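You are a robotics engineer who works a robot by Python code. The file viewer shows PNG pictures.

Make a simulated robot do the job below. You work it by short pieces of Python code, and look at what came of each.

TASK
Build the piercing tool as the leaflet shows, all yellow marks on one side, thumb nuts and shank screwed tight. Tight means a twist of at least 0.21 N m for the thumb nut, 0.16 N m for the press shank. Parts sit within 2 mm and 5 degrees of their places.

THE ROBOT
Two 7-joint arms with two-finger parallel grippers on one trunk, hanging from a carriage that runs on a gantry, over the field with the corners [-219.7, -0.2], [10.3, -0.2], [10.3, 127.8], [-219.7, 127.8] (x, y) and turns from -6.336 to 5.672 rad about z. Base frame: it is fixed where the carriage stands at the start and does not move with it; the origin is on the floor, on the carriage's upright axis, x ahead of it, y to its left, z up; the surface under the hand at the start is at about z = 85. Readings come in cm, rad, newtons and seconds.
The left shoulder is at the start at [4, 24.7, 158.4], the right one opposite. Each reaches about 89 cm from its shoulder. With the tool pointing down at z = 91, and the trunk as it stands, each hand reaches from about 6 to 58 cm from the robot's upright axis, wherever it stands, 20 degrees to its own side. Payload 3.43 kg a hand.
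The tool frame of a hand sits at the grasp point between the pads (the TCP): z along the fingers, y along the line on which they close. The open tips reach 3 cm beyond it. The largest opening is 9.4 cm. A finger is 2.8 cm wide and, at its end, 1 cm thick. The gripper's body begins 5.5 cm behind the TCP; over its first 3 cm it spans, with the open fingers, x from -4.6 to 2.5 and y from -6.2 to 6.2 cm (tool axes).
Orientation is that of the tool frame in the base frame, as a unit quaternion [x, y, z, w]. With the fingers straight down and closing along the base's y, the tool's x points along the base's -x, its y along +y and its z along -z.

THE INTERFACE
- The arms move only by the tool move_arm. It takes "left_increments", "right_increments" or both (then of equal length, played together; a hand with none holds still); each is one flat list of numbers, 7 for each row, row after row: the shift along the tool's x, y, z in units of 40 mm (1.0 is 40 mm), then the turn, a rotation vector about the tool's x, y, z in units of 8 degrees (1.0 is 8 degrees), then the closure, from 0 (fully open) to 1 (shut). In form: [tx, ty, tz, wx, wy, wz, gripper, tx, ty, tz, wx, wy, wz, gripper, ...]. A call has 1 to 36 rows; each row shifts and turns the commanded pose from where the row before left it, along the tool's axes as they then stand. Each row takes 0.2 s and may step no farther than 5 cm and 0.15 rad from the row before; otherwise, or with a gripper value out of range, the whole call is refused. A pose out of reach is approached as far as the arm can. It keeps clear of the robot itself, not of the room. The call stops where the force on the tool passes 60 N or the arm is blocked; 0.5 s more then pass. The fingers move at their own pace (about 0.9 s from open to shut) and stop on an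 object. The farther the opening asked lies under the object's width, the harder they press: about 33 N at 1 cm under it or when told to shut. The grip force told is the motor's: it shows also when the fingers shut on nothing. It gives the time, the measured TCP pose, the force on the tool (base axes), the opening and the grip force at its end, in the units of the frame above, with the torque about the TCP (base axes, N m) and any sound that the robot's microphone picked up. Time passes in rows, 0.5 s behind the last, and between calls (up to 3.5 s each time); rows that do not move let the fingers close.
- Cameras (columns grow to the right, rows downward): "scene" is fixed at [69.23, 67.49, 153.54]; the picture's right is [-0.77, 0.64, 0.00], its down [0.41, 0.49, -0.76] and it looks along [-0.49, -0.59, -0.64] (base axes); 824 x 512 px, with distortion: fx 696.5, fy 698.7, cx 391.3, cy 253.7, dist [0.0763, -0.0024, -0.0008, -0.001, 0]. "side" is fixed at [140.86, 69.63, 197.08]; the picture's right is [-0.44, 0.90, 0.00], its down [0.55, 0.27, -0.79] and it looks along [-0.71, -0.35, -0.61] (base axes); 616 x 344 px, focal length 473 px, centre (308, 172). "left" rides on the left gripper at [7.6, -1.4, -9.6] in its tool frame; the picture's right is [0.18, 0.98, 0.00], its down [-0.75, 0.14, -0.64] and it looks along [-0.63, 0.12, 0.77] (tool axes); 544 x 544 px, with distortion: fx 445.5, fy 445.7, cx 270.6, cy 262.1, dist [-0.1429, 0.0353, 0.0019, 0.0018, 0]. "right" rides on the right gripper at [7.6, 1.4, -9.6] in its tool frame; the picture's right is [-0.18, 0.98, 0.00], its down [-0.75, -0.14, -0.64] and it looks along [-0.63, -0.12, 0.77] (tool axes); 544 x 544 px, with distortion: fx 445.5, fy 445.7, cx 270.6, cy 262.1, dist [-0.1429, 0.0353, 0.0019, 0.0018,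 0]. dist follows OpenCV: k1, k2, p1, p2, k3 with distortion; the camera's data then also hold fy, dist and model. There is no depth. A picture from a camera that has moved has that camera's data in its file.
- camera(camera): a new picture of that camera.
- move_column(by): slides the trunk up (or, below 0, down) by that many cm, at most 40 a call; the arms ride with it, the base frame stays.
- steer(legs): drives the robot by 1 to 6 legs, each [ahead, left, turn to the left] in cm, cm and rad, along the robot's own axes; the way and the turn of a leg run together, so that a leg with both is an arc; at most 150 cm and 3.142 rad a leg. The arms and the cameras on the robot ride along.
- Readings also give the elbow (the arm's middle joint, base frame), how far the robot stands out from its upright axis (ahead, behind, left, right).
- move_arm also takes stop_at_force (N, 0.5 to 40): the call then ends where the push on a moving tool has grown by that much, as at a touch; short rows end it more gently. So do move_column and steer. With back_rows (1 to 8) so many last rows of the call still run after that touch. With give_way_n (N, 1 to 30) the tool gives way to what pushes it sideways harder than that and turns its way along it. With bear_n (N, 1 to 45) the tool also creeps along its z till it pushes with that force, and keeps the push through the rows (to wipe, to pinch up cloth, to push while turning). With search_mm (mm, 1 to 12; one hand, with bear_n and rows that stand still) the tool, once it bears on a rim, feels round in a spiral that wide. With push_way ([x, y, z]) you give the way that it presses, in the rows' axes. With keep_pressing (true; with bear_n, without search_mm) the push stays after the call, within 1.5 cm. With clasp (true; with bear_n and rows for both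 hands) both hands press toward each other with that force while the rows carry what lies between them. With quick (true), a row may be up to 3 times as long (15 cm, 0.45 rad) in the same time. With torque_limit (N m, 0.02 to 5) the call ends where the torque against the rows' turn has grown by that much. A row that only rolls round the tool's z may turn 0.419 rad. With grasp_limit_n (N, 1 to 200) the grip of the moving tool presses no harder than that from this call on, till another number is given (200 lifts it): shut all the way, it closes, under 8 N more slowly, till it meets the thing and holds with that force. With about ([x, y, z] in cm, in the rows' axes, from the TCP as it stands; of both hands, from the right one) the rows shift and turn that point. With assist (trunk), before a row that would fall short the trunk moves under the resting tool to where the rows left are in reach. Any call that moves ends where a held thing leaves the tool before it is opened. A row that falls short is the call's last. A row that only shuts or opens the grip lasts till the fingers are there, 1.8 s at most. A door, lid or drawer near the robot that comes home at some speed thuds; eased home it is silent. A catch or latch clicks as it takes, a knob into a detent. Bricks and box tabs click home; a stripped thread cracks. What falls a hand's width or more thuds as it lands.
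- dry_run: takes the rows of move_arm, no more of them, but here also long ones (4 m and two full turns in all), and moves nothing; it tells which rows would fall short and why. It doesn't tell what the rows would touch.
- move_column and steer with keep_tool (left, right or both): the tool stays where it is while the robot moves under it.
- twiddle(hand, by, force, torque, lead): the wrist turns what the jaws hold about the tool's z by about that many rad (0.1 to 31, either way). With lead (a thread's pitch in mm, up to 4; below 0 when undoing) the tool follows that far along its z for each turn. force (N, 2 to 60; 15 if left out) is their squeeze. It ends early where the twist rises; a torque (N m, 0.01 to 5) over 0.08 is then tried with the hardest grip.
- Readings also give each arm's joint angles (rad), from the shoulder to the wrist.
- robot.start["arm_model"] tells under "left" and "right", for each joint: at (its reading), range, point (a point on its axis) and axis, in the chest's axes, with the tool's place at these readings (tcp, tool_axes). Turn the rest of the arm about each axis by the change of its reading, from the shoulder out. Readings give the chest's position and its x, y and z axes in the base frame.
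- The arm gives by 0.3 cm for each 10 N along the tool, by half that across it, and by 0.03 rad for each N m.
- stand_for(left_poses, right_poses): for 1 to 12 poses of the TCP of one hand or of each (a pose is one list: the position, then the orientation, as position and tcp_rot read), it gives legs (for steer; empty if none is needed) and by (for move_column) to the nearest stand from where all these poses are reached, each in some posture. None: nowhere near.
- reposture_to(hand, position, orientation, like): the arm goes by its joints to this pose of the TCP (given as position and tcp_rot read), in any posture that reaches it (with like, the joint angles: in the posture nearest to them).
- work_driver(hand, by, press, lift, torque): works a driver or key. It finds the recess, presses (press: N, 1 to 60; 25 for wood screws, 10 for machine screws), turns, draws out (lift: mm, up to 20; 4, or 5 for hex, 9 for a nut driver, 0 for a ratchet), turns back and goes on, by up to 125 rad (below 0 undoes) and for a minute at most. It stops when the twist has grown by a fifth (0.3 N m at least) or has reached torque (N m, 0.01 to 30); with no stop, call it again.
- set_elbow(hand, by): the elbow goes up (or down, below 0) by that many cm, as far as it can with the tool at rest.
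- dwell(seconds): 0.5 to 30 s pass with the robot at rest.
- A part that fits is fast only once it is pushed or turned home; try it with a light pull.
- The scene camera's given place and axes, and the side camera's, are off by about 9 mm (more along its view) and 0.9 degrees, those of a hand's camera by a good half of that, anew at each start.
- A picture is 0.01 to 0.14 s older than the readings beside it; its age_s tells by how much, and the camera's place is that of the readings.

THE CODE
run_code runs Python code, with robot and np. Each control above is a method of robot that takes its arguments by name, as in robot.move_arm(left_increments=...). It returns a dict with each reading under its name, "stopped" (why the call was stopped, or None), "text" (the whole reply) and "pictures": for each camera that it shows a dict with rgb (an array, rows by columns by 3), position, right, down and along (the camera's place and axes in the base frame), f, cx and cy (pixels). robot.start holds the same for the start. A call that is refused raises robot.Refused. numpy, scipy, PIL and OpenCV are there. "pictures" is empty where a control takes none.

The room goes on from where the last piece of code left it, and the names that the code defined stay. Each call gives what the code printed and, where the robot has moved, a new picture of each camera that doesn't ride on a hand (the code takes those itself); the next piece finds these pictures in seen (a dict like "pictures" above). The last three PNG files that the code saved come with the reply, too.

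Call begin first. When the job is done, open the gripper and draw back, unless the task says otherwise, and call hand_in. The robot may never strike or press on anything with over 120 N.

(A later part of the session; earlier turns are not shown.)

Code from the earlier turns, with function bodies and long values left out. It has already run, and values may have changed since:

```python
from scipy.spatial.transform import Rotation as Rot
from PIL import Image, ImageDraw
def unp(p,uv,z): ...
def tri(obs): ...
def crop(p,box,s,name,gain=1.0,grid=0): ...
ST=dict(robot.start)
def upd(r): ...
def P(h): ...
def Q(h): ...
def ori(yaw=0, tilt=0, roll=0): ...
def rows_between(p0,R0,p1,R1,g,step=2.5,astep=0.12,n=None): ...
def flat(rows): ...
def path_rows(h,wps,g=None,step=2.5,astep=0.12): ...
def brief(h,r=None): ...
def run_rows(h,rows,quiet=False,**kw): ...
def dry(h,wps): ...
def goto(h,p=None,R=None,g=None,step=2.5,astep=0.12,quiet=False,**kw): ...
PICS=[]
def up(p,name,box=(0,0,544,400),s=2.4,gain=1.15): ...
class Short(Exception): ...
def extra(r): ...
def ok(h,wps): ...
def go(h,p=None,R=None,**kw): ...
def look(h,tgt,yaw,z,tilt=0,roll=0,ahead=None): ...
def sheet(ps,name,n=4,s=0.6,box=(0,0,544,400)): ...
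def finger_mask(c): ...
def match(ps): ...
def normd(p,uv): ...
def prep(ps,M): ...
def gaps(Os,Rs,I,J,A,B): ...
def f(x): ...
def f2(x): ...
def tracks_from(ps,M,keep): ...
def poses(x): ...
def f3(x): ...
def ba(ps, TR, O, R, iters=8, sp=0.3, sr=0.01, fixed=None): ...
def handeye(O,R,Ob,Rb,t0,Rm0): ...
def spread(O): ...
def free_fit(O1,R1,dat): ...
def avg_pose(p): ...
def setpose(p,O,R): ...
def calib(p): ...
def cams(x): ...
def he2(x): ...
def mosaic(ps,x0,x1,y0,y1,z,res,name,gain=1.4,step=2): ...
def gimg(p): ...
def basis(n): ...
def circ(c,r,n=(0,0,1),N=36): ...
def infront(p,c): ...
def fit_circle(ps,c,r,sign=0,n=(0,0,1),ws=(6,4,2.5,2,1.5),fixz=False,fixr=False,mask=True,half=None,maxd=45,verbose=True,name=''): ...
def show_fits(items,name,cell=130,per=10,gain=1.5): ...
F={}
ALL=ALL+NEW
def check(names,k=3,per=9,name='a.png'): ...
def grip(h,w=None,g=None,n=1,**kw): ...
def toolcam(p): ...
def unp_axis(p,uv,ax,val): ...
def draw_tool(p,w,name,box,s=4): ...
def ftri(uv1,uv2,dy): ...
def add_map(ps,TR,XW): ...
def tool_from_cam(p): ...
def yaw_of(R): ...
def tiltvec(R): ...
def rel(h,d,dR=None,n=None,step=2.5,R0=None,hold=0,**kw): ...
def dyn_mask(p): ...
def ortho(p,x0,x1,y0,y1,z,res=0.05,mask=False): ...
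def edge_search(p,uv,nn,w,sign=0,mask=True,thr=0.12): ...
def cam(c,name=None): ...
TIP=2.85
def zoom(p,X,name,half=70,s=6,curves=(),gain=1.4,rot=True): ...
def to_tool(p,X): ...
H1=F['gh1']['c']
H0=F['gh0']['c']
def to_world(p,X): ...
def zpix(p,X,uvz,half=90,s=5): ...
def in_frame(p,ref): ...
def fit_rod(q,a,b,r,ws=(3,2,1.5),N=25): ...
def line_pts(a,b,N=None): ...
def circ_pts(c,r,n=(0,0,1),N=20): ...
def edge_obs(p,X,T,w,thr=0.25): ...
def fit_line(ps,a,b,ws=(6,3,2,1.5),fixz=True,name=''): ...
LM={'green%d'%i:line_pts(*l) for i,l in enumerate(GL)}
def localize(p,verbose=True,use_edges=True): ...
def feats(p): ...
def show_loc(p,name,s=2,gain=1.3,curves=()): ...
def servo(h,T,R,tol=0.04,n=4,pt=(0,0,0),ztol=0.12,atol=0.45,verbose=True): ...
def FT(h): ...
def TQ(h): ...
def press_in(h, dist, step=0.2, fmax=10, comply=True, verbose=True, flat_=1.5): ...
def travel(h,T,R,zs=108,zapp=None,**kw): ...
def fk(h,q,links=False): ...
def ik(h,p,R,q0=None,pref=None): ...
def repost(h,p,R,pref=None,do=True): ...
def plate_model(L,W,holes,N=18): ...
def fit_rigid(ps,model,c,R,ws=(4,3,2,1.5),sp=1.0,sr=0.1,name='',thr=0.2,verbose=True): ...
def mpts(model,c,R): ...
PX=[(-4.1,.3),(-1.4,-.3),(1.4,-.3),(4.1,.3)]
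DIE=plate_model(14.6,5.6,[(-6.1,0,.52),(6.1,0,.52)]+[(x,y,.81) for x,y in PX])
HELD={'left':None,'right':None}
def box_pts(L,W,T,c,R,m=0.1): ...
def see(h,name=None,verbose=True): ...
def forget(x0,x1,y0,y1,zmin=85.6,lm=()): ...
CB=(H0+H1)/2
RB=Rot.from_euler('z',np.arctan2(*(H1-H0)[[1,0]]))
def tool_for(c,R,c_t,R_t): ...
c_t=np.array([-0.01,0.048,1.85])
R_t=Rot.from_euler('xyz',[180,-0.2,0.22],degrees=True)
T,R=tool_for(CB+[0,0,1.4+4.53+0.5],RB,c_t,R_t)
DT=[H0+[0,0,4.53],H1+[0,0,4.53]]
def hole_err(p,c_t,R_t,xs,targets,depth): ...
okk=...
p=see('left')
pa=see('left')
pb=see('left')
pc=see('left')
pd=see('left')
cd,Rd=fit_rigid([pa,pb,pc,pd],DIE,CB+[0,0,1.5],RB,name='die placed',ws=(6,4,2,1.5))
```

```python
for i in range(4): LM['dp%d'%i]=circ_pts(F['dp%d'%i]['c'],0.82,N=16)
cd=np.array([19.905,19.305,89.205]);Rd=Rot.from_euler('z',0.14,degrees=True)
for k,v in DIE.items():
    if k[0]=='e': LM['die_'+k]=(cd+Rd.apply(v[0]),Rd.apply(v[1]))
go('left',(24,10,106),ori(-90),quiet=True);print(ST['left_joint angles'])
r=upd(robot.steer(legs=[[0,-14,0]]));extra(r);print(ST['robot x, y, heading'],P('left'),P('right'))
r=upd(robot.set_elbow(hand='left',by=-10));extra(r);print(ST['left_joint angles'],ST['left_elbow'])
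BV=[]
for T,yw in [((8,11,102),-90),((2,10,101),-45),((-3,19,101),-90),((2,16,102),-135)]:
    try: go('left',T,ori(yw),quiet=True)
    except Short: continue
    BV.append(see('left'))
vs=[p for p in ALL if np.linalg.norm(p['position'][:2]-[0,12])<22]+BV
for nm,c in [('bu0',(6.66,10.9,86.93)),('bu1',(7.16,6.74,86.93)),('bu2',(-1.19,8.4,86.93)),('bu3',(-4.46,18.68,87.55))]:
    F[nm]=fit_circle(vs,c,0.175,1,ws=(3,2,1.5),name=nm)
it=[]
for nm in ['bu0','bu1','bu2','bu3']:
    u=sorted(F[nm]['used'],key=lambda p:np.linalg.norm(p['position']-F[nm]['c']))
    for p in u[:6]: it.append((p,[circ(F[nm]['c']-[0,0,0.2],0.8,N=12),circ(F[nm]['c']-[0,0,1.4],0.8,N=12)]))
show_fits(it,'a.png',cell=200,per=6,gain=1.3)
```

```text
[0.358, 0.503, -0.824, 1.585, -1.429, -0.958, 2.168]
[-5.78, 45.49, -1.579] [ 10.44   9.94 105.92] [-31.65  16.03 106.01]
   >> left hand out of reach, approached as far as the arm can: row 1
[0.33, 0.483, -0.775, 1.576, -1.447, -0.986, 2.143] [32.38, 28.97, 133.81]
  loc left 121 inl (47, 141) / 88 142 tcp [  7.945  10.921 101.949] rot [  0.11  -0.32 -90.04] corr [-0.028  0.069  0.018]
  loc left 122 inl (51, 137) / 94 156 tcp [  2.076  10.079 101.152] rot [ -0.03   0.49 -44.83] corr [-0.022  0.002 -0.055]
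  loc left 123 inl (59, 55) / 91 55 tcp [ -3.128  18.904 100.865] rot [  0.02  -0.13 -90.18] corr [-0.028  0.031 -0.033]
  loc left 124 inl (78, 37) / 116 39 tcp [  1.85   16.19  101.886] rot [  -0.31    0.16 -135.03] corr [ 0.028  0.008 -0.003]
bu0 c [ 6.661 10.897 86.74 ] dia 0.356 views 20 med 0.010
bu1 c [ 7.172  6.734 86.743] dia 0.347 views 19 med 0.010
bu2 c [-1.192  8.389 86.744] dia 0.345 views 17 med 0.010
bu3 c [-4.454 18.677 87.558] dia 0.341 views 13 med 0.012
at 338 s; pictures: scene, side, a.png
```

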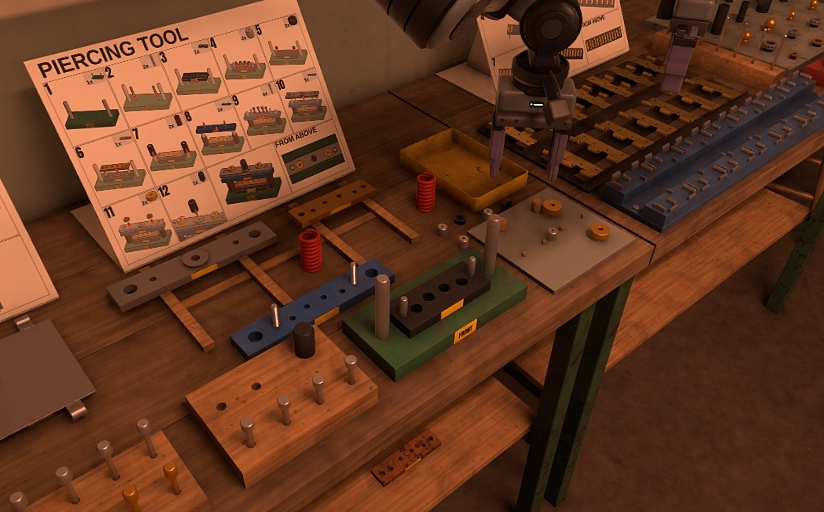

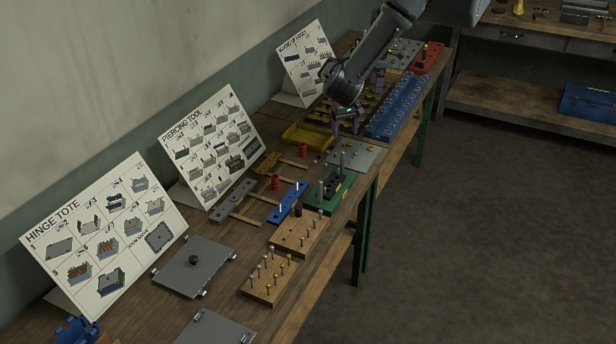

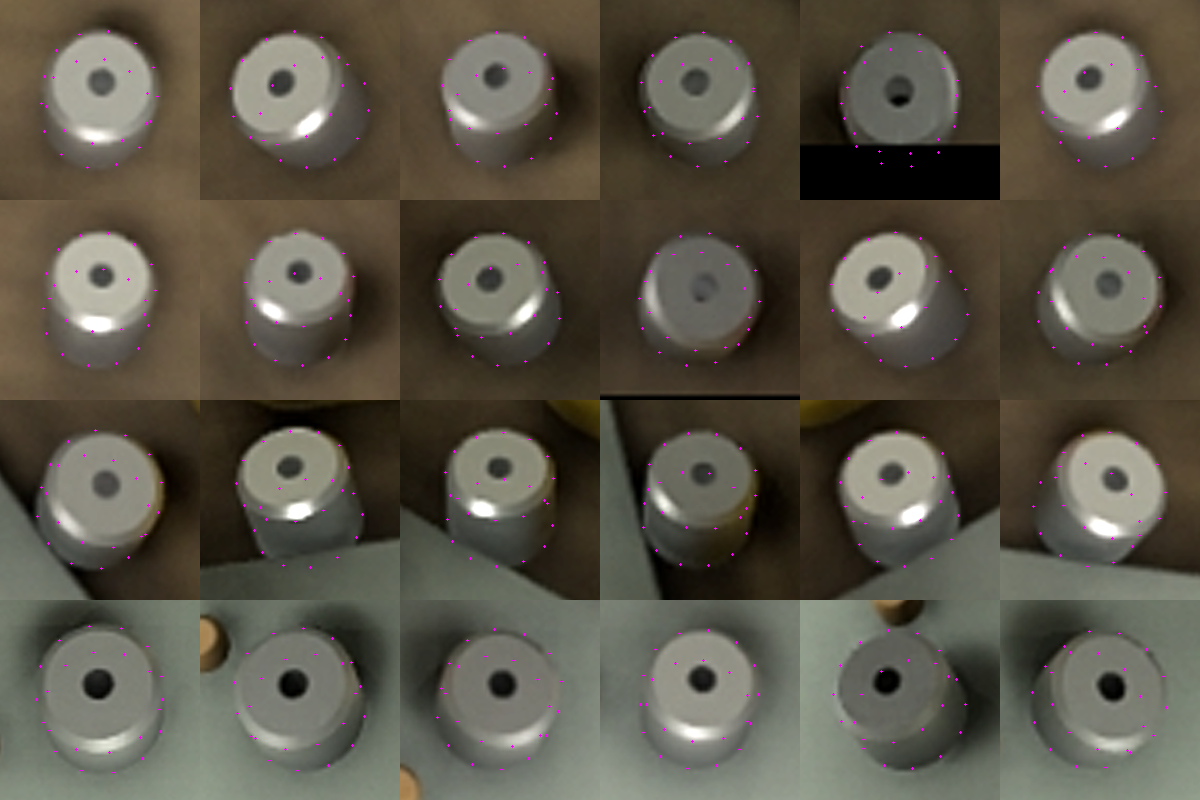

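```python
def pick_round(h,top,depth,yaw,w,dx=0,zs=103,pre=1.2,R=None,name='a.png',r=0.8):
    R=ori(yaw) if R is None else R
    T=np.array(top,float)+[0,0,TIP-depth]-R.apply([dx,0,0])
    grip(h,w,quiet=True)
    travel(h,T+[0,0,depth+pre+1],R,zs=zs,stop_at_force=6)
    p=servo(h,T+[0,0,depth+0.5],R,n=3,tol=0.06,verbose=False)
    print('  above: err',(T+[0,0,depth+0.5]-p['tcpv']).round(3),p['inl'])
    rel(h,T-p['tcpv'],step=0.4,stop_at_force=4,quiet=True,R0=p['Rv'])
    p=servo(h,T,R,n=2,tol=0.07,ztol=0.07,verbose=False)
    print('  down: err',(T-p['tcpv']).round(3),p['inl'],'F',FT(h))
    return p
def close_lift(h,top,up_=2.0):
    grip(h,g=1.0,n=1,quiet=True);grip(h,g=1.0,n=2)
    pg=see(h,verbose=False);t=to_tool(pg,top);print('  part in tool at grasp',t)
    rel(h,(0,0,up_),step=0.4,hold=2)
    return pg,t
print(ST['left_joint angles'])
top=F['bu3']['c']
p=pick_round('left',top,0.8,-180,2.8)
zoom(p,top,'a.png',half=60,s=5,curves=[circ(top,0.175,N=12),circ(top-[0,0,.2],0.8,N=24)])
pg,t=close_lift('left',top)
p=see('left');q=toolcam(p)
f_=fit_circle([q],t,0.175,1,ws=(4,3,2,1.5),fixz=True,mask=False,name='in hand')
zoom(q,t,'b.png',half=60,s=5,curves=[circ(f_['c'],0.175,N=12),circ(f_['c']+[0,0,.2],0.8,N=24),circ(f_['c']+[0,0,1.4],0.8,N=24)])
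```

```text
[0.473, 0.422, -1.267, 1.559, -1.175, -0.944, 1.562]
left t 346.2 pos [-4.6  18.9  92.49] rot(deg) [  -0.18    0.18 -179.66] F [-0.2, 0.0, -0.3] T [-0.02, -0.04, -0.02] w 2.79 gf 0.1 stop: None
  above: err [ 0.007  0.086 -0.039] (8, 0)
  down: err [-0.04   0.023  0.055] (4, 0) F [ 0.  -0.1  0.2]
left t 351.5 pos [-4.43 18.71 89.53] rot(deg) [  -0.36    0.36 -179.77] F [-0.8, -0.7, 0.9] T [0.0, 0.04, -0.01] w 1.45 gf 33.8 stop: None
  part in tool at grasp [-0.016 -0.009  1.984]
left t 353.6 pos [-4.41 18.74 91.57] rot(deg) [  -0.36    0.36 -179.77] F [-0.1, -0.4, 0.1] T [-0.06, 0.02, 0.01] w 1.45 gf 33.0 stop: None
  loc left 132 inl (8, 0) / 17 0 tcp [-4.414 18.75  91.497] rot [   0.19    0.23 -179.81] corr [-0.032  0.033  0.01 ]
in hand c [-0.097  0.021  1.984] dia 0.258 views 1 med 0.010
at 354 s; pictures: scene, side, a.png, b.png
```

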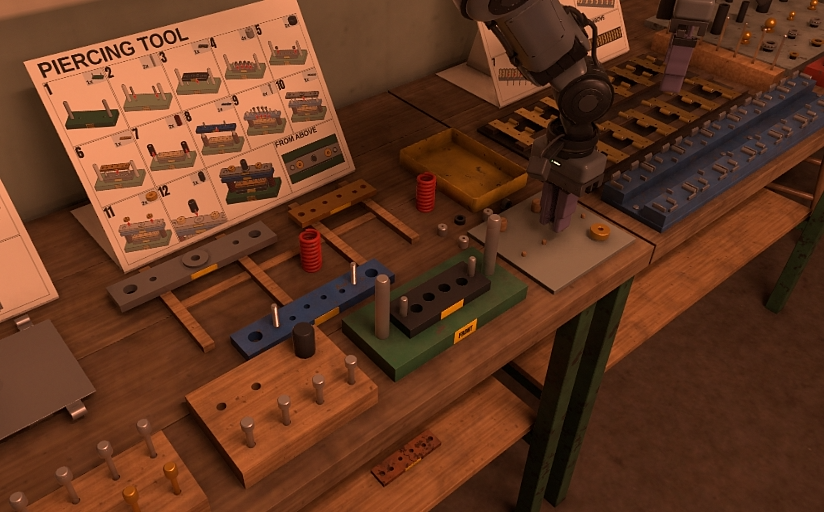

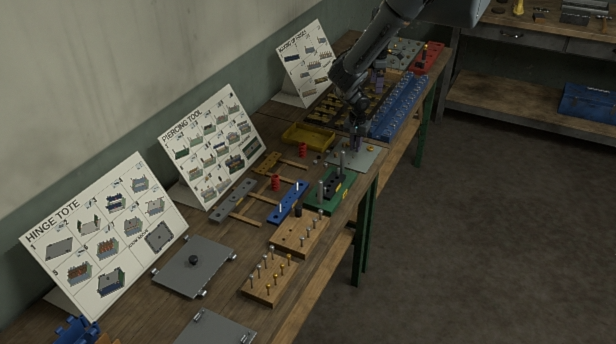

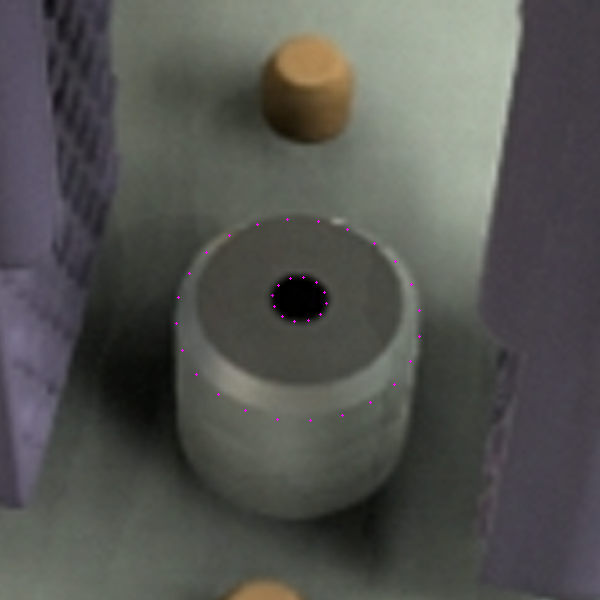

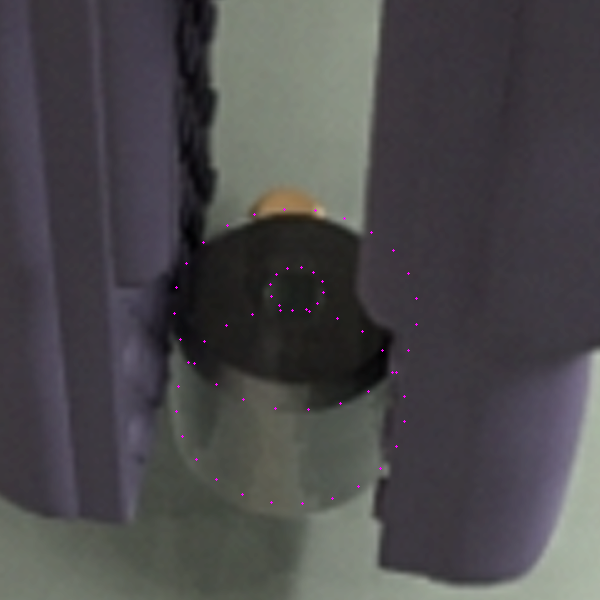

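```python
tb=np.array([-0.016,0.01,1.984])
go('left',(-4.4,18,106),quiet=True,step=2)
print(ok('left',[((-5,12,107),ori(-180,50))]),ok('right',[((-20,12,104),ori(0,20)),((-18,12,103),ori(0,65))]))
go('left',(-5,12,107),ori(-180,50),astep=0.1)
go('right',(-22,12,104),ori(0,20),quiet=True);go('right',(-18,12,103),ori(0,65))
pl=cam('left');pl['tcpv'],pl['Rv']=pl['tcpa'],pl['Ra']
pr=cam('right')
zoom(pr,to_world(pl,tb+[0,0,1.2]),'a.png',half=45,s=8,gain=2.0)
```

```text
True True
left t 357.9 pos [ -5.23  12.15 107.24] rot(deg) [ 76.     0.54 162.79] F [-0.5, -0.2, -0.2] T [-0.03, -0.01, 0.01] w 1.45 gf 32.4 stop: None
right t 362.0 pos [-18.15  11.97 102.93] rot(deg) [ -0.24 -64.84   0.36] F [0.3, 0.6, -0.3] T [0.02, 0.01, -0.04] w 9.38 gf 0.0 stop: None
at 362 s; pictures: scene, side, a.png
```

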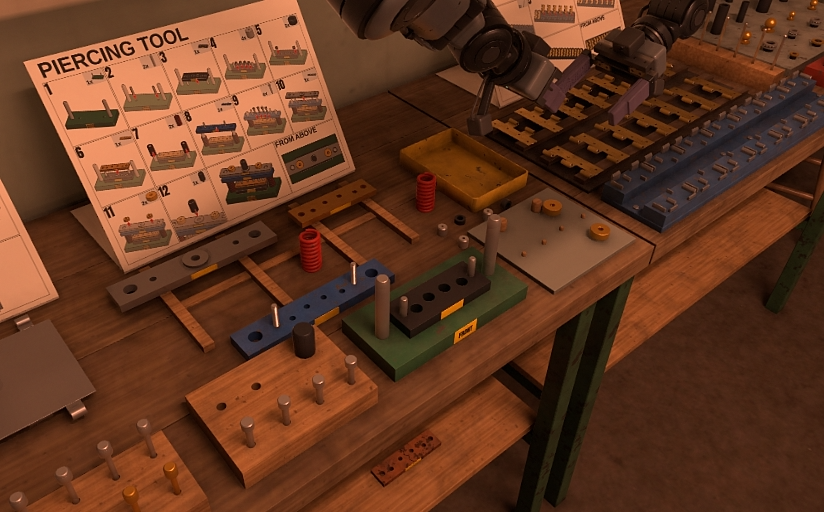

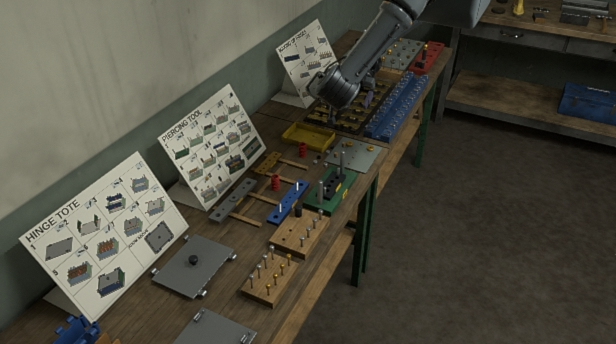

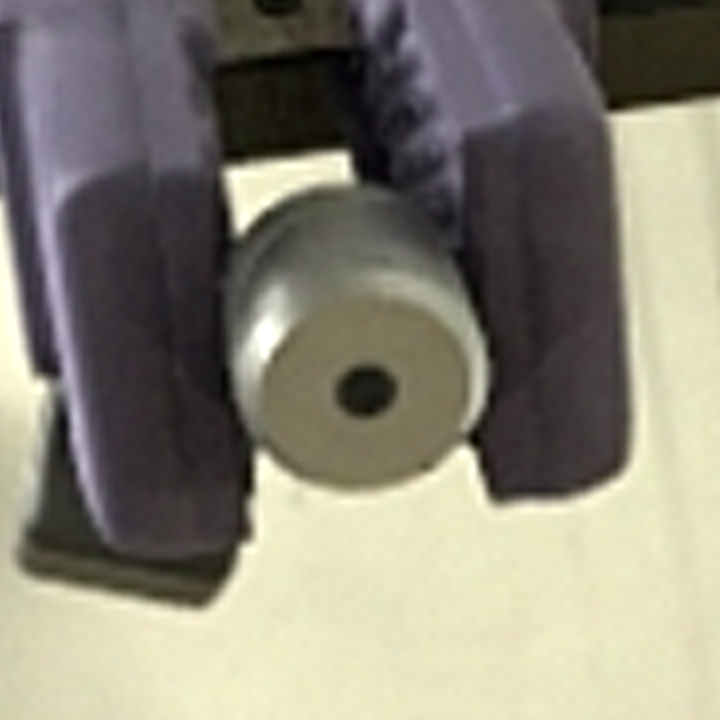

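```python
go('right',(-24,12,105),ori(0,20),quiet=True);go('right',(-32,14,106),ori(-60,0),quiet=True)
go('left',(0,14,107),ori(-180,0),quiet=True)
def place_bush(hole,tb,yaw,name='a.png'):
    Hc=F[hole]['c'].copy();Hc[2]=89.205;bot=tb+[0,0,1.6];R=ori(yaw)
    T=Hc+[0,0,1.8]-R.apply(bot)
    travel('left',T,R,zs=104,stop_at_force=6)
    p=servo('left',Hc+[0,0,0.45],R,pt=bot,n=4)
    a=zoom(p,Hc,None,half=60,s=4,curves=[circ(Hc,0.82,N=24),circ(to_world(p,bot-[0,0,.2]),0.8,N=24)],gain=2)
    okk=press_in('left',1.05,step=0.15,fmax=4,verbose=False);brief('left')
    p=see('left');print('  bottom-hole',to_world(p,bot)-Hc)
    b=zoom(p,Hc,None,half=60,s=4,curves=[circ(Hc,0.82,N=24)],gain=2)
    Image.fromarray(np.hstack([a,b])).save(name);return okk
place_bush('dp1',tb,-180)
```

```text
left t 375.3 pos [18.57 19.02 94.68] rot(deg) [ -0.36  -0.18 179.88] F [-0.2, 0.2, -0.7] T [0.0, 0.02, 0.01] w 1.45 gf 32.9 stop: None
  servo err [ 0.049 -0.075 -1.454] ang [-0.04  0.18  0.12] inl (1, 118)
  servo err [0.018 0.066 0.079] ang [-0.04  0.22  0.1 ] inl (2, 119)
  servo err [0.031 0.06  0.065] ang [-0.02  0.2   0.1 ] inl (1, 121)
  servo err [0.024 0.064 0.057] ang [-0.03  0.2   0.11] inl (0, 121)
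  servo err [0.018 0.066 0.053] ang [-0.02  0.2   0.1 ] inl (1, 121)
left t 383.9 pos [18.55 18.96 92.23] rot(deg) [ -0.    -0.72 179.77] F [-2.1, 2.5, 0.5] T [0.09, 0.01, -0.03] w 1.45 gf 33.2 stop: None
  loc left 140 inl (0, 116) / 0 143 tcp [18.597 18.983 92.23 ] rot [  0.29  -0.1  179.83] corr [-0.012 -0.004  0.02 ]
  bottom-hole [ 0.074 -0.011 -0.559]
at 384 s; pictures: scene, side, a.png
```

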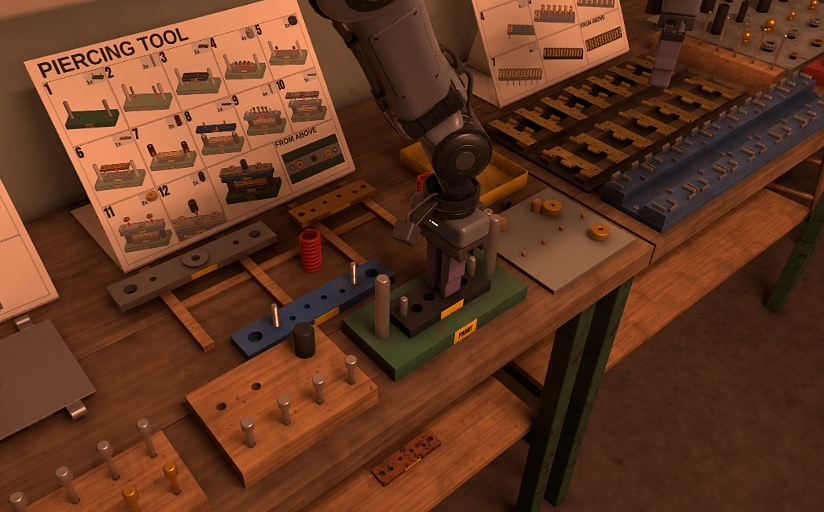

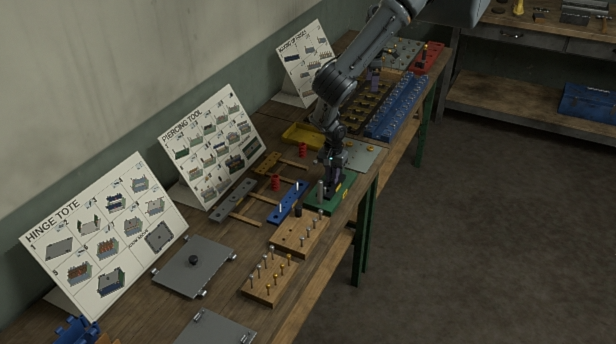

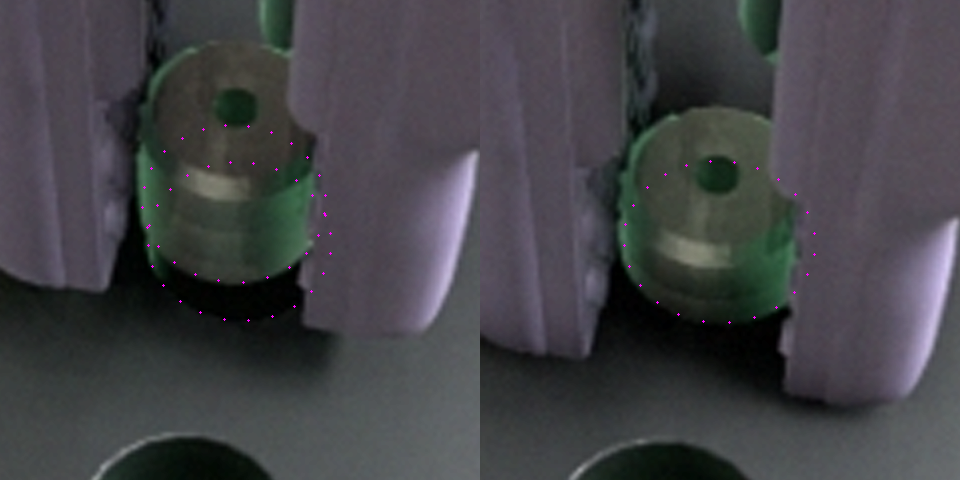

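```python
def release_check(hole,name='b.png'):
    Hc=F[hole]['c'].copy();Hc[2]=89.205
    grip('left',2.6,n=2,quiet=True)
    rel('left',(0,0,2.0),step=0.7,quiet=True);LM.pop(hole,None)
    p=see('left',verbose=False)
    f_=fit_circle([p],Hc,0.175,1,ws=(5,3,2,1.5),fixz=True,name='bore at plate level');print('  off hole centre',f_['c']-Hc)
    zoom(p,Hc,name,half=50,s=5,curves=[circ(Hc,0.82,N=24),circ(Hc,0.175,N=10)],gain=1.8);return p
p=release_check('dp1')
```

```text
bore at plate level c [18.49  18.983 89.205] dia 0.366 views 1 med 0.003
  off hole centre [-0.024 -0.019  0.   ]
at 387 s; pictures: scene, side, b.png
```

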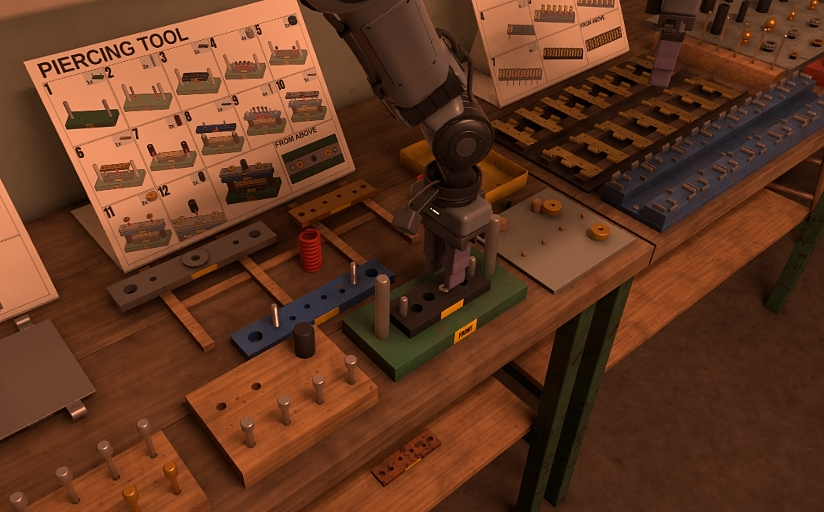

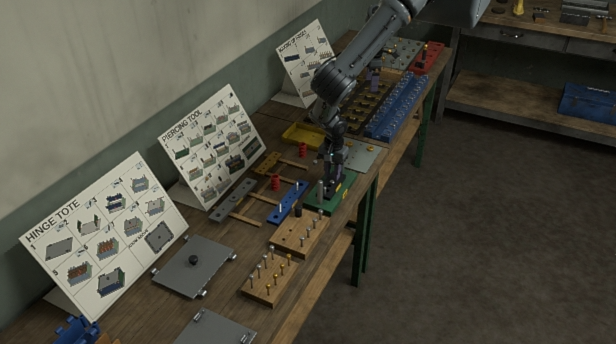

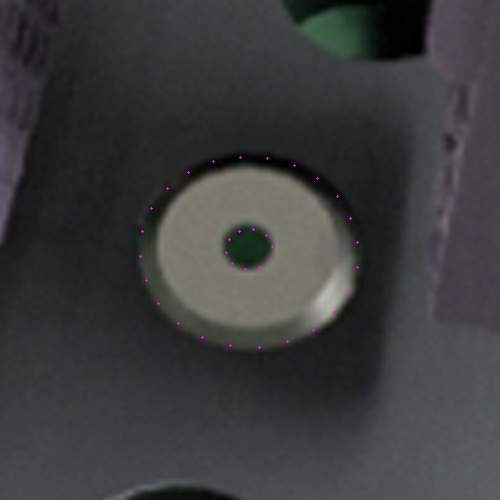

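```python
def servo(h,T,R,tol=0.04,n=4,pt=(0,0,0),ztol=0.12,atol=0.45,verbose=True):
    last=None
    for i in range(n+1):
        p=see(h,verbose=False);e=np.array(T)-(p['tcpv']+p['Rv'].apply(pt));dR=R*p['Rv'].inv();ang=np.degrees(dR.magnitude())
        if verbose: print('  servo err',e.round(3),'ang',np.degrees(dR.as_rotvec()).round(2),'inl',p['inl'])
        if (np.hypot(*e[:2])<tol and abs(e[2])<ztol and ang<atol) or i==n: return p
        dR=Rot.identity() if ang<atol else Rot.from_rotvec(dR.as_rotvec()*(1-0.2/ang))
        d=np.array(T)-(dR*p['Rv']).apply(pt)-p['tcpv']
        if abs(d[2])<ztol*0.7: d[2]=0
        stuck=last is not None and np.linalg.norm(p['tcpv']-last)<0.025
        if not stuck: d=np.sign(d)*np.maximum(abs(d)-0.035,abs(d)*0.65)
        last=p['tcpv']
        rel(h,d,dR,quiet=True,R0=p['Rv'])
def bush(nm,hole,yaw_pick,yaw_place,dx,depth=0.8):
    top=F[nm]['c']
    p=pick_round('left',top,depth,yaw_pick,2.5,dx=dx,zs=104)
    f_=fit_circle([p],top,0.175,1,ws=(5,3,2,1.5),fixz=True,name='bore',mask=False)
    pg,t=close_lift('left',top)
    t0=to_tool(p,f_['c']);print('  seen',t0)
    tb=np.array([t0[0],0.015,t[2]])
    p=see('left',verbose=False);zoom(toolcam(p),tb,'c.png',half=50,s=4,curves=[circ(tb,0.175,N=10),circ(tb+[0,0,.2],0.8,N=24),circ(tb+[0,0,1.4],0.8,N=24)],gain=1.8)
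    if not 1.3<ST['left_grip_width']<1.65: raise Short('grip')
    return tb
tb=bush('bu0','dp0',-180,-180,-0.3)
place_bush('dp0',tb,-180)
```

```text
left t 396.0 pos [ 7.01 11.35 91.91] rot(deg) [ -0.36  -0.   179.89] F [0.7, -0.2, 0.6] T [-0.02, -0.01, 0.0] w 2.47 gf 0.0 stop: None
  above: err [-0.005 -0.094 -0.004] (0, 29)
  down: err [-0.023 -0.055 -0.02 ] (1, 25) F [0.4 0.4 0.2]
bore c [ 6.675 10.87  86.74 ] dia 0.363 views 1 med 0.009
left t 401.2 pos [ 6.9  10.9  88.85] rot(deg) [ -0.36  -0.   179.89] F [0.7, 0.0, 0.0] T [0.0, -0.04, 0.0] w 1.4 gf 32.7 stop: None
  part in tool at grasp [-0.34   0.051  2.078]
left t 402.8 pos [ 7.03 10.9  90.91] rot(deg) [ -0.36  -0.   179.89] F [0.0, 0.7, -0.1] T [-0.02, -0.01, 0.01] w 1.4 gf 33.1 stop: None
  seen [-0.316  0.081  2.069]
left t 410.3 pos [16.02 19.66 94.7 ] rot(deg) [   0.18   -0.18 -180.  ] F [-0.1, 0.8, -0.2] T [0.0, -0.02, 0.0] w 1.4 gf 33.2 stop: None
  servo err [-0.033  0.024 -1.307] ang [ 0.16  0.15 -0.03] inl (2, 102)
  servo err [ 0.072  0.049 -0.062] ang [0.1  0.15 0.06] inl (1, 100)
  servo err [ 0.006 -0.035 -0.049] ang [0.17 0.19 0.03] inl (1, 101)
left t 417.8 pos [16.1  19.67 92.34] rot(deg) [ -0.18   0.18 179.89] F [0.5, -0.4, -0.3] T [0.01, -0.02, 0.0] w 1.4 gf 32.7 stop: None
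  loc left 154 inl (1, 95) / 4 118 tcp [16.13  19.62  92.329] rot [ -0.15  -0.19 179.93] corr [ 0.109 -0.012 -0.021]
  bottom-hole [ 0.012 -0.002 -0.554]
at 418 s; pictures: scene, side, c.png, a.png
```

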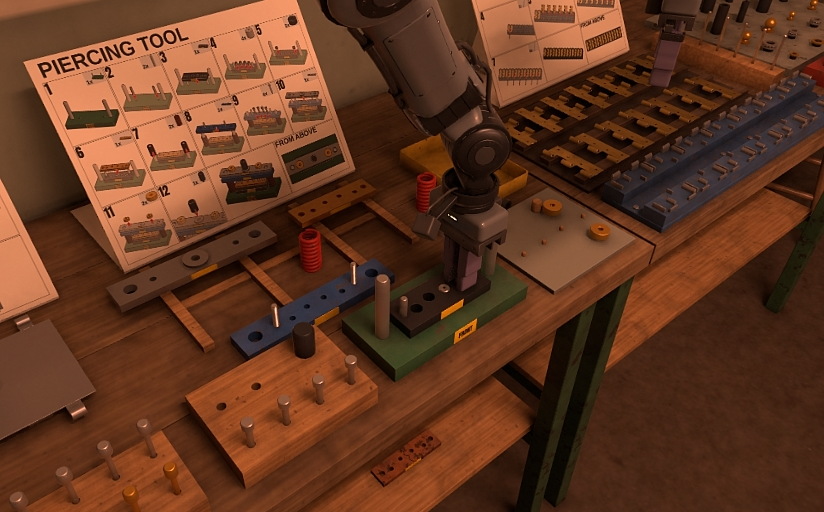

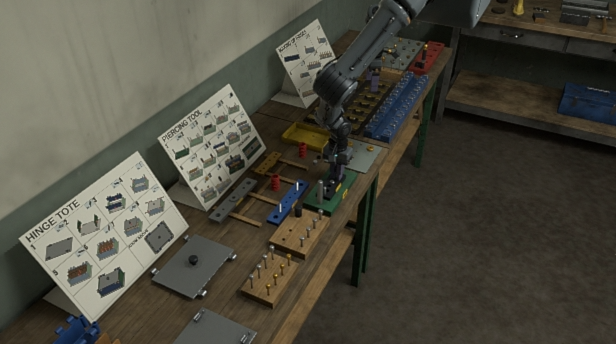

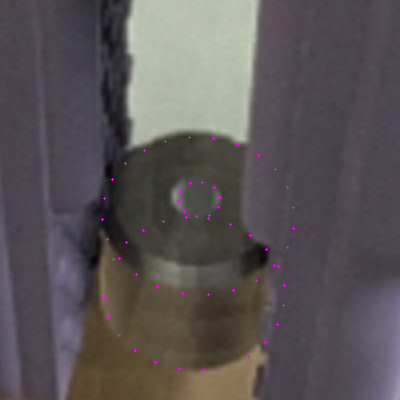

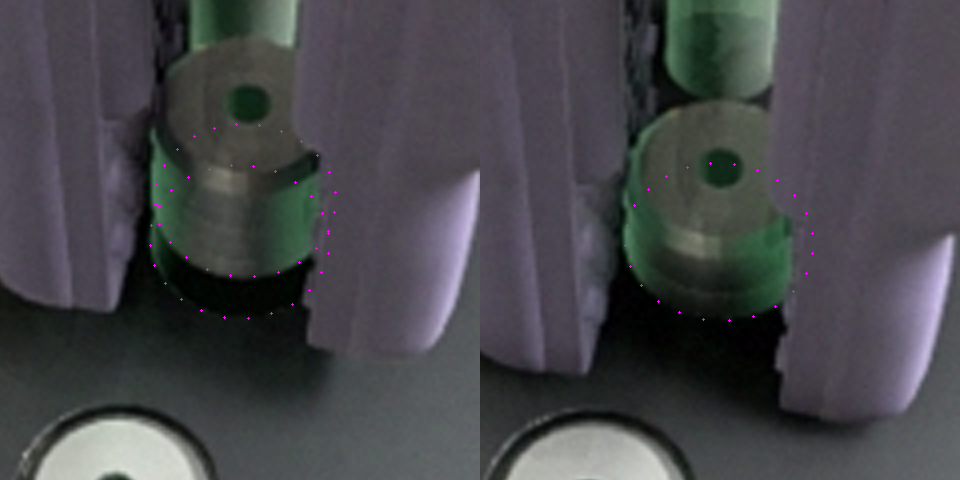

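```python
p=release_check('dp0')
go('left',(16,19.6,104),quiet=True,step=2)
print(ST['left_joint angles'])
fit_line(vs,(-13,10.0,85.95),(3.5,9.9,85.95),fixz=False,name='mat back edge')
fit_line(vs,(4.2,10.5,85.95),(4.2,25,85.95),fixz=False,name='mat +x edge')
go('left',(-2,10,104),ori(-150),quiet=True);pa=see('left')
go('left',(-5,11,99),ori(-90),quiet=True);pb=see('left')
crop(pa,(60,20,460,320),3,'a.png',1.8,grid=20);crop(pb,(60,20,460,320),3,'c.png',1.8,grid=20)
```

```text
bore at plate level c [15.796 19.629 89.205] dia 0.364 views 1 med 0.002
  off hole centre [-0.018  0.031  0.   ]
[0.648, 0.859, -1.576, 1.871, -0.955, -0.749, 0.777]
mat back edge [-13.004   9.313  85.907] [ 3.497  9.287 85.897] 564 med 0.011
mat +x edge [ 4.298 10.5   85.898] [ 4.303 25.    85.865] 505 med 0.009
  loc left 156 inl (38, 0) / 59 0 tcp [ -2.092   9.965 104.028] rot [   0.35   -0.09 -149.98] corr [ 0.02  -0.017 -0.018]
  loc left 157 inl (26, 6) / 55 6 tcp [-5.013 10.855 98.688] rot [  0.03   0.21 -89.91] corr [ 0.01   0.01  -0.003]
at 426 s; pictures: scene, side, b.png, a.png, c.png
```

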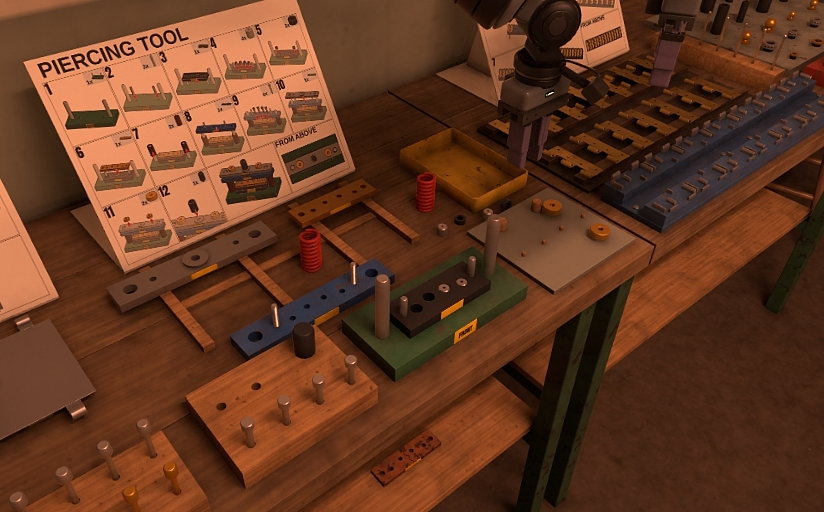

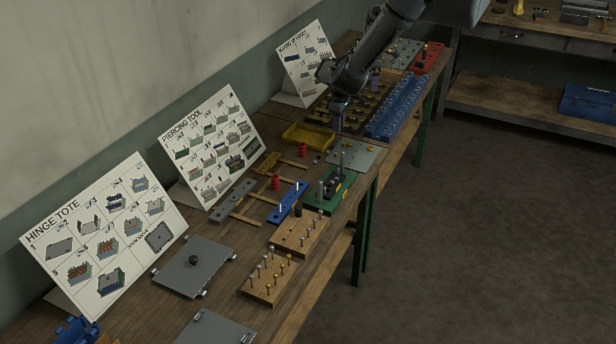

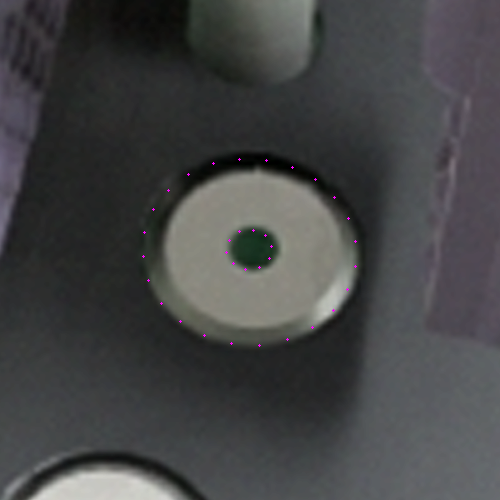

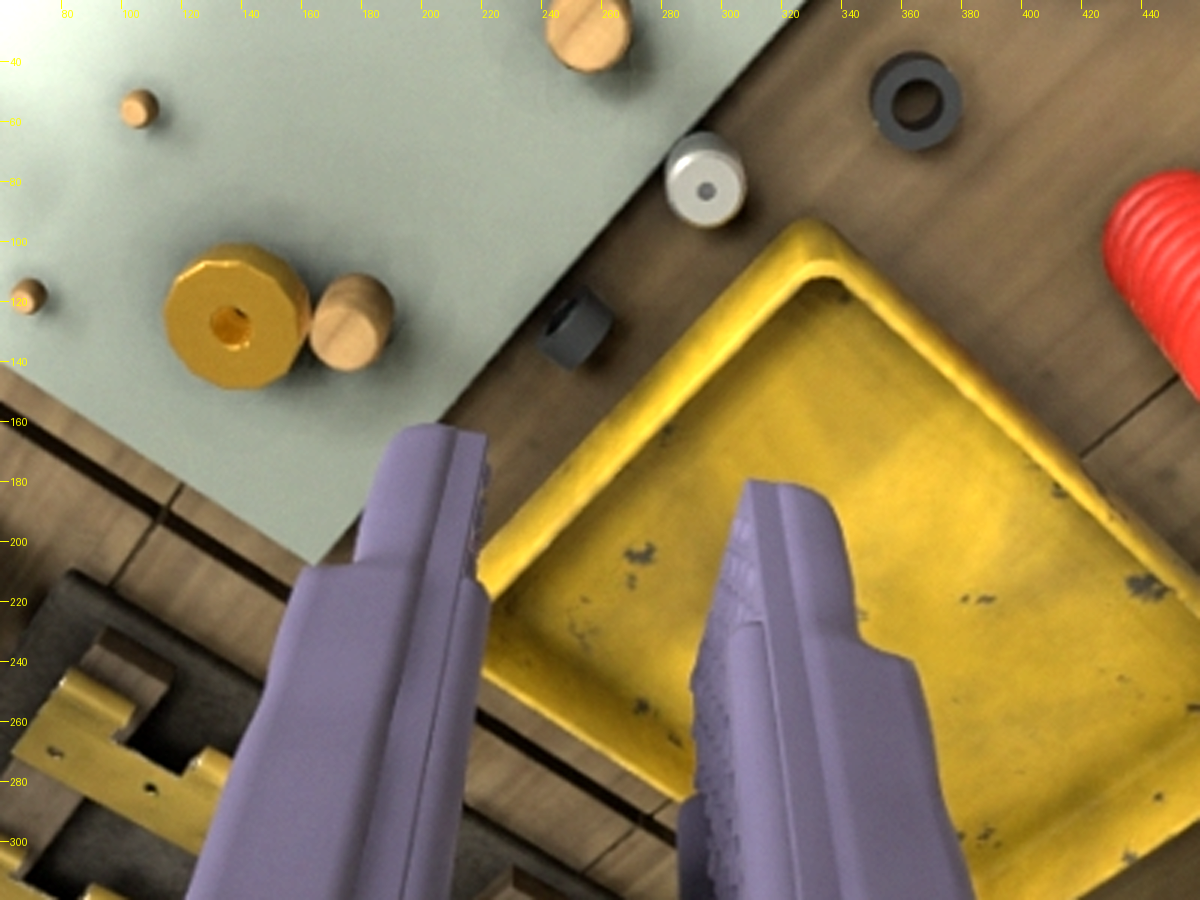

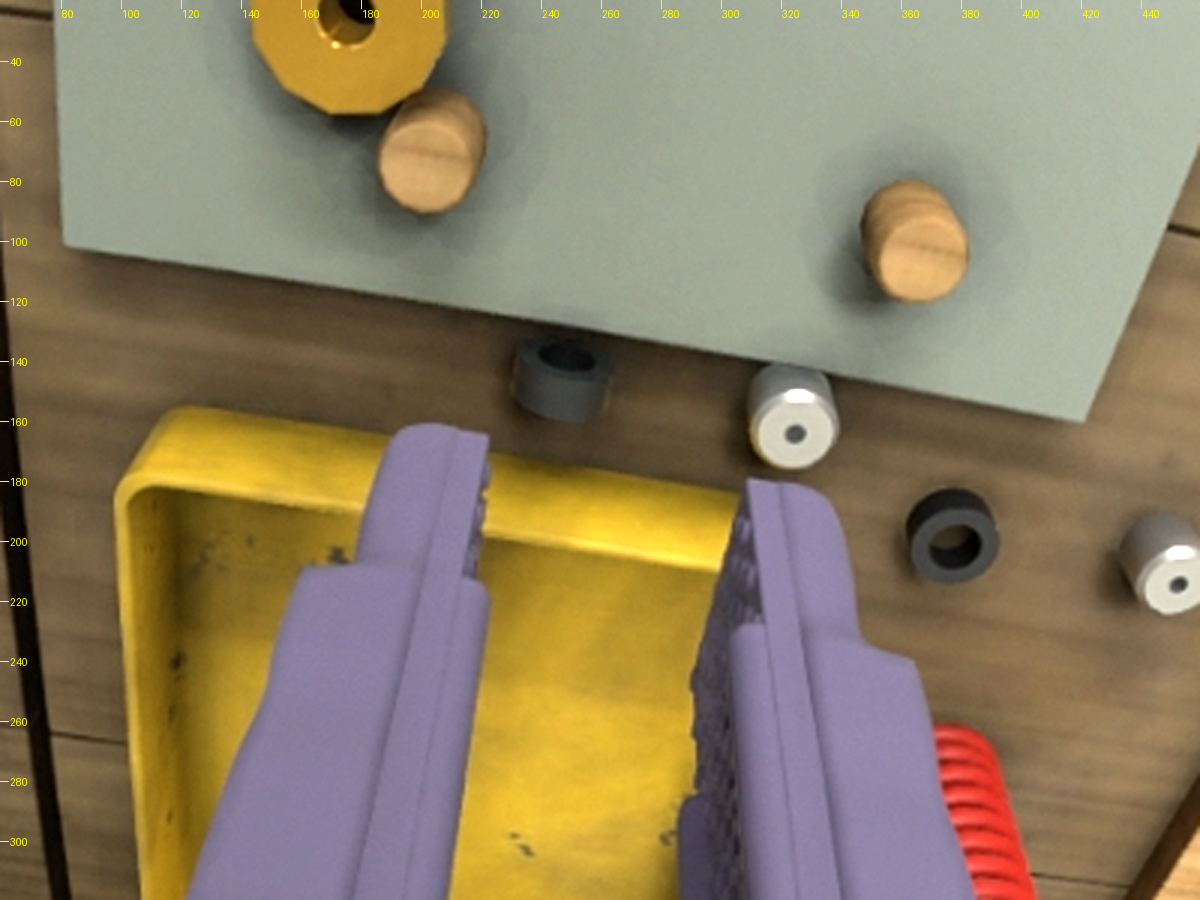

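```python
vs2=vs+[pa,pb]
print('tray base',unp(pb,(150,158),85.13),unp(pb,(260,176),85.13),unp(pa,(300,122),85.13))
print('rim inner corner',tri([(pa,(333,113)),(PICS[29],(544-357/2.4,400-293/2.4))]))
fit_line(vs2,(-11.5,5.65,87.9),(-2,5.75,87.9),fixz=False,name='tray rim inner',ws=(8,5,3,2))
LM['mat_b']=line_pts((-13,9.313,85.9),(3.8,9.287,85.9));LM['mat_x']=line_pts((4.3,10,85.9),(4.303,25,85.89))
F['sp0']=fit_circle(vs2,(2.774,6.193,85.95),0.51,1,name='flat spacer bore',ws=(3,2,1.5))
fit_circle(vs2,F['sp0']['c'],0.87,0,name='flat spacer outer',ws=(3,2,1.5),half=1)
print(unp(pb,(248,139),86.0),unp(pa,(251,128),86.0))
RING={'f':circ_pts((0,0,0.41),0.87,N=24),'b':circ_pts((0,0,-0.41),0.87,N=24),'fi':circ_pts((0,0,0.41),0.51,N=24)}
cs_,Rs_=np.array([-5.3,8.2,86.0]),Rot.from_euler('x',-90,degrees=True)
f_=fit_circle([p for p in vs2 if p['position'][1]>15],cs_+[0,0.41,0],0.51,1,n=(0,1,0),name='side bore',ws=(4,3,2,1.5))
cs_=f_['c']-[0,0.41,0]
us=sorted([p for p in vs2 if infront(p,cs_)],key=lambda p:np.linalg.norm(p['position']-cs_))[:12]
show_fits([(p,mpts(RING,cs_,Rs_)) for p in us],'a.png',cell=220,per=6,gain=2.5)
```

```text
tray base [-10.978   6.131  85.13 ] [-4.42   6.099 85.13 ] [-3.27   5.967 85.13 ]
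rim inner corner (array([-0.706,  5.824, 88.132]), [0.039185806109707205, 0.03918580610970474])
tray rim inner [-11.504   6.008  88.054] [-2.002  5.981 88.02 ] 319 med 0.009
flat spacer bore c [ 2.776  6.191 85.93 ] dia 1.033 views 18 med 0.010
flat spacer outer c [ 2.772  6.19  85.938] dia 1.782 views 17 med 0.011
[-5.511  8.713 86.   ] [-5.456  8.403 86.   ]
side bore c [-5.473  8.745 86.025] dia 1.022 views 12 med 0.021
at 426 s; pictures: a.png
```

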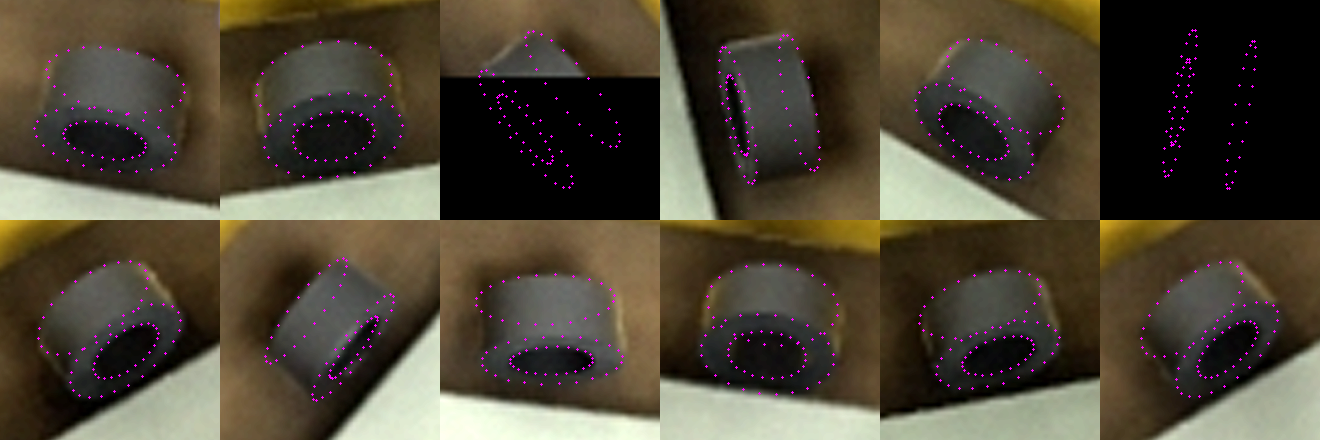

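```python
def bush(nm,yaw_pick,dx,depth=0.8):
    top=F[nm]['c']
    p=pick_round('left',top,depth,yaw_pick,2.5,dx=dx,zs=104)
    f_=fit_circle([p],top,0.175,1,ws=(5,3,2,1.5),fixz=True,name='bore',mask=False)
    pg,t=close_lift('left',top)
    t0=to_tool(p,f_['c']);print('  seen',t0)
    tb=np.array([t0[0]-0.01,0.04,t[2]])
    p=see('left',verbose=False);zoom(toolcam(p),tb,'c.png',half=50,s=4,curves=[circ(tb,0.175,N=10),circ(tb+[0,0,.2],0.8,N=24),circ(tb+[0,0,1.4],0.8,N=24)],gain=1.8)
    if not 1.3<ST['left_grip_width']<1.65: raise Short('grip')
    return tb
go('left',(-5,11,104),quiet=True)
tb=bush('bu1',-180,0.3)
place_bush('dp3',tb,-203)
```

```text
left t 435.9 pos [ 6.91  6.7  91.96] rot(deg) [ -0.18   0.18 179.89] F [-0.3, 0.2, -0.1] T [-0.04, 0.01, 0.04] w 2.5 gf 0.0 stop: None
  above: err [-0.008  0.055 -0.067] (1, 28)
  down: err [-0.108  0.016 -0.05 ] (0, 24) F [-0.1  0.3  0. ]
bore c [ 7.17   6.685 86.743] dia 0.363 views 1 med 0.008
left t 440.0 pos [ 6.94  6.71 88.87] rot(deg) [ -0.18   0.18 179.89] F [0.6, -0.3, -0.3] T [-0.02, 0.02, 0.01] w 1.42 gf 33.1 stop: None
  part in tool at grasp [ 0.189 -0.025  2.1  ]
left t 441.5 pos [ 6.85  6.81 90.69] rot(deg) [ -0.18   0.18 179.89] F [-0.5, -1.0, -0.4] T [0.04, -0.04, 0.0] w 1.42 gf 33.4 stop: None
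  seen [0.184 0.026 2.101]
left t 449.9 pos [23.85 19.76 94.6 ] rot(deg) [ -0.32   0.16 157.16] F [-0.5, 0.5, -0.7] T [0.02, 0.03, -0.03] w 1.42 gf 33.0 stop: None
  servo err [-0.086 -0.114 -1.27 ] ang [ 0.15  0.14 -0.12] inl (1, 126)
  servo err [ 0.031 -0.012 -0.077] ang [ 0.18  0.15 -0.12] inl (1, 104)
left t 456.9 pos [23.77 19.69 92.43] rot(deg) [ -0.32   0.32 157.15] F [-0.6, -0.1, -0.4] T [0.01, -0.01, -0.01] w 1.42 gf 33.3 stop: None
  loc left 167 inl (0, 105) / 1 112 tcp [23.857 19.774 92.378] rot [ -0.18  -0.18 157.1 ] corr [ 0.071  0.064 -0.08 ]
  bottom-hole [ 0.022  0.038 -0.526]
at 457 s; pictures: scene, side, c.png, a.png
```

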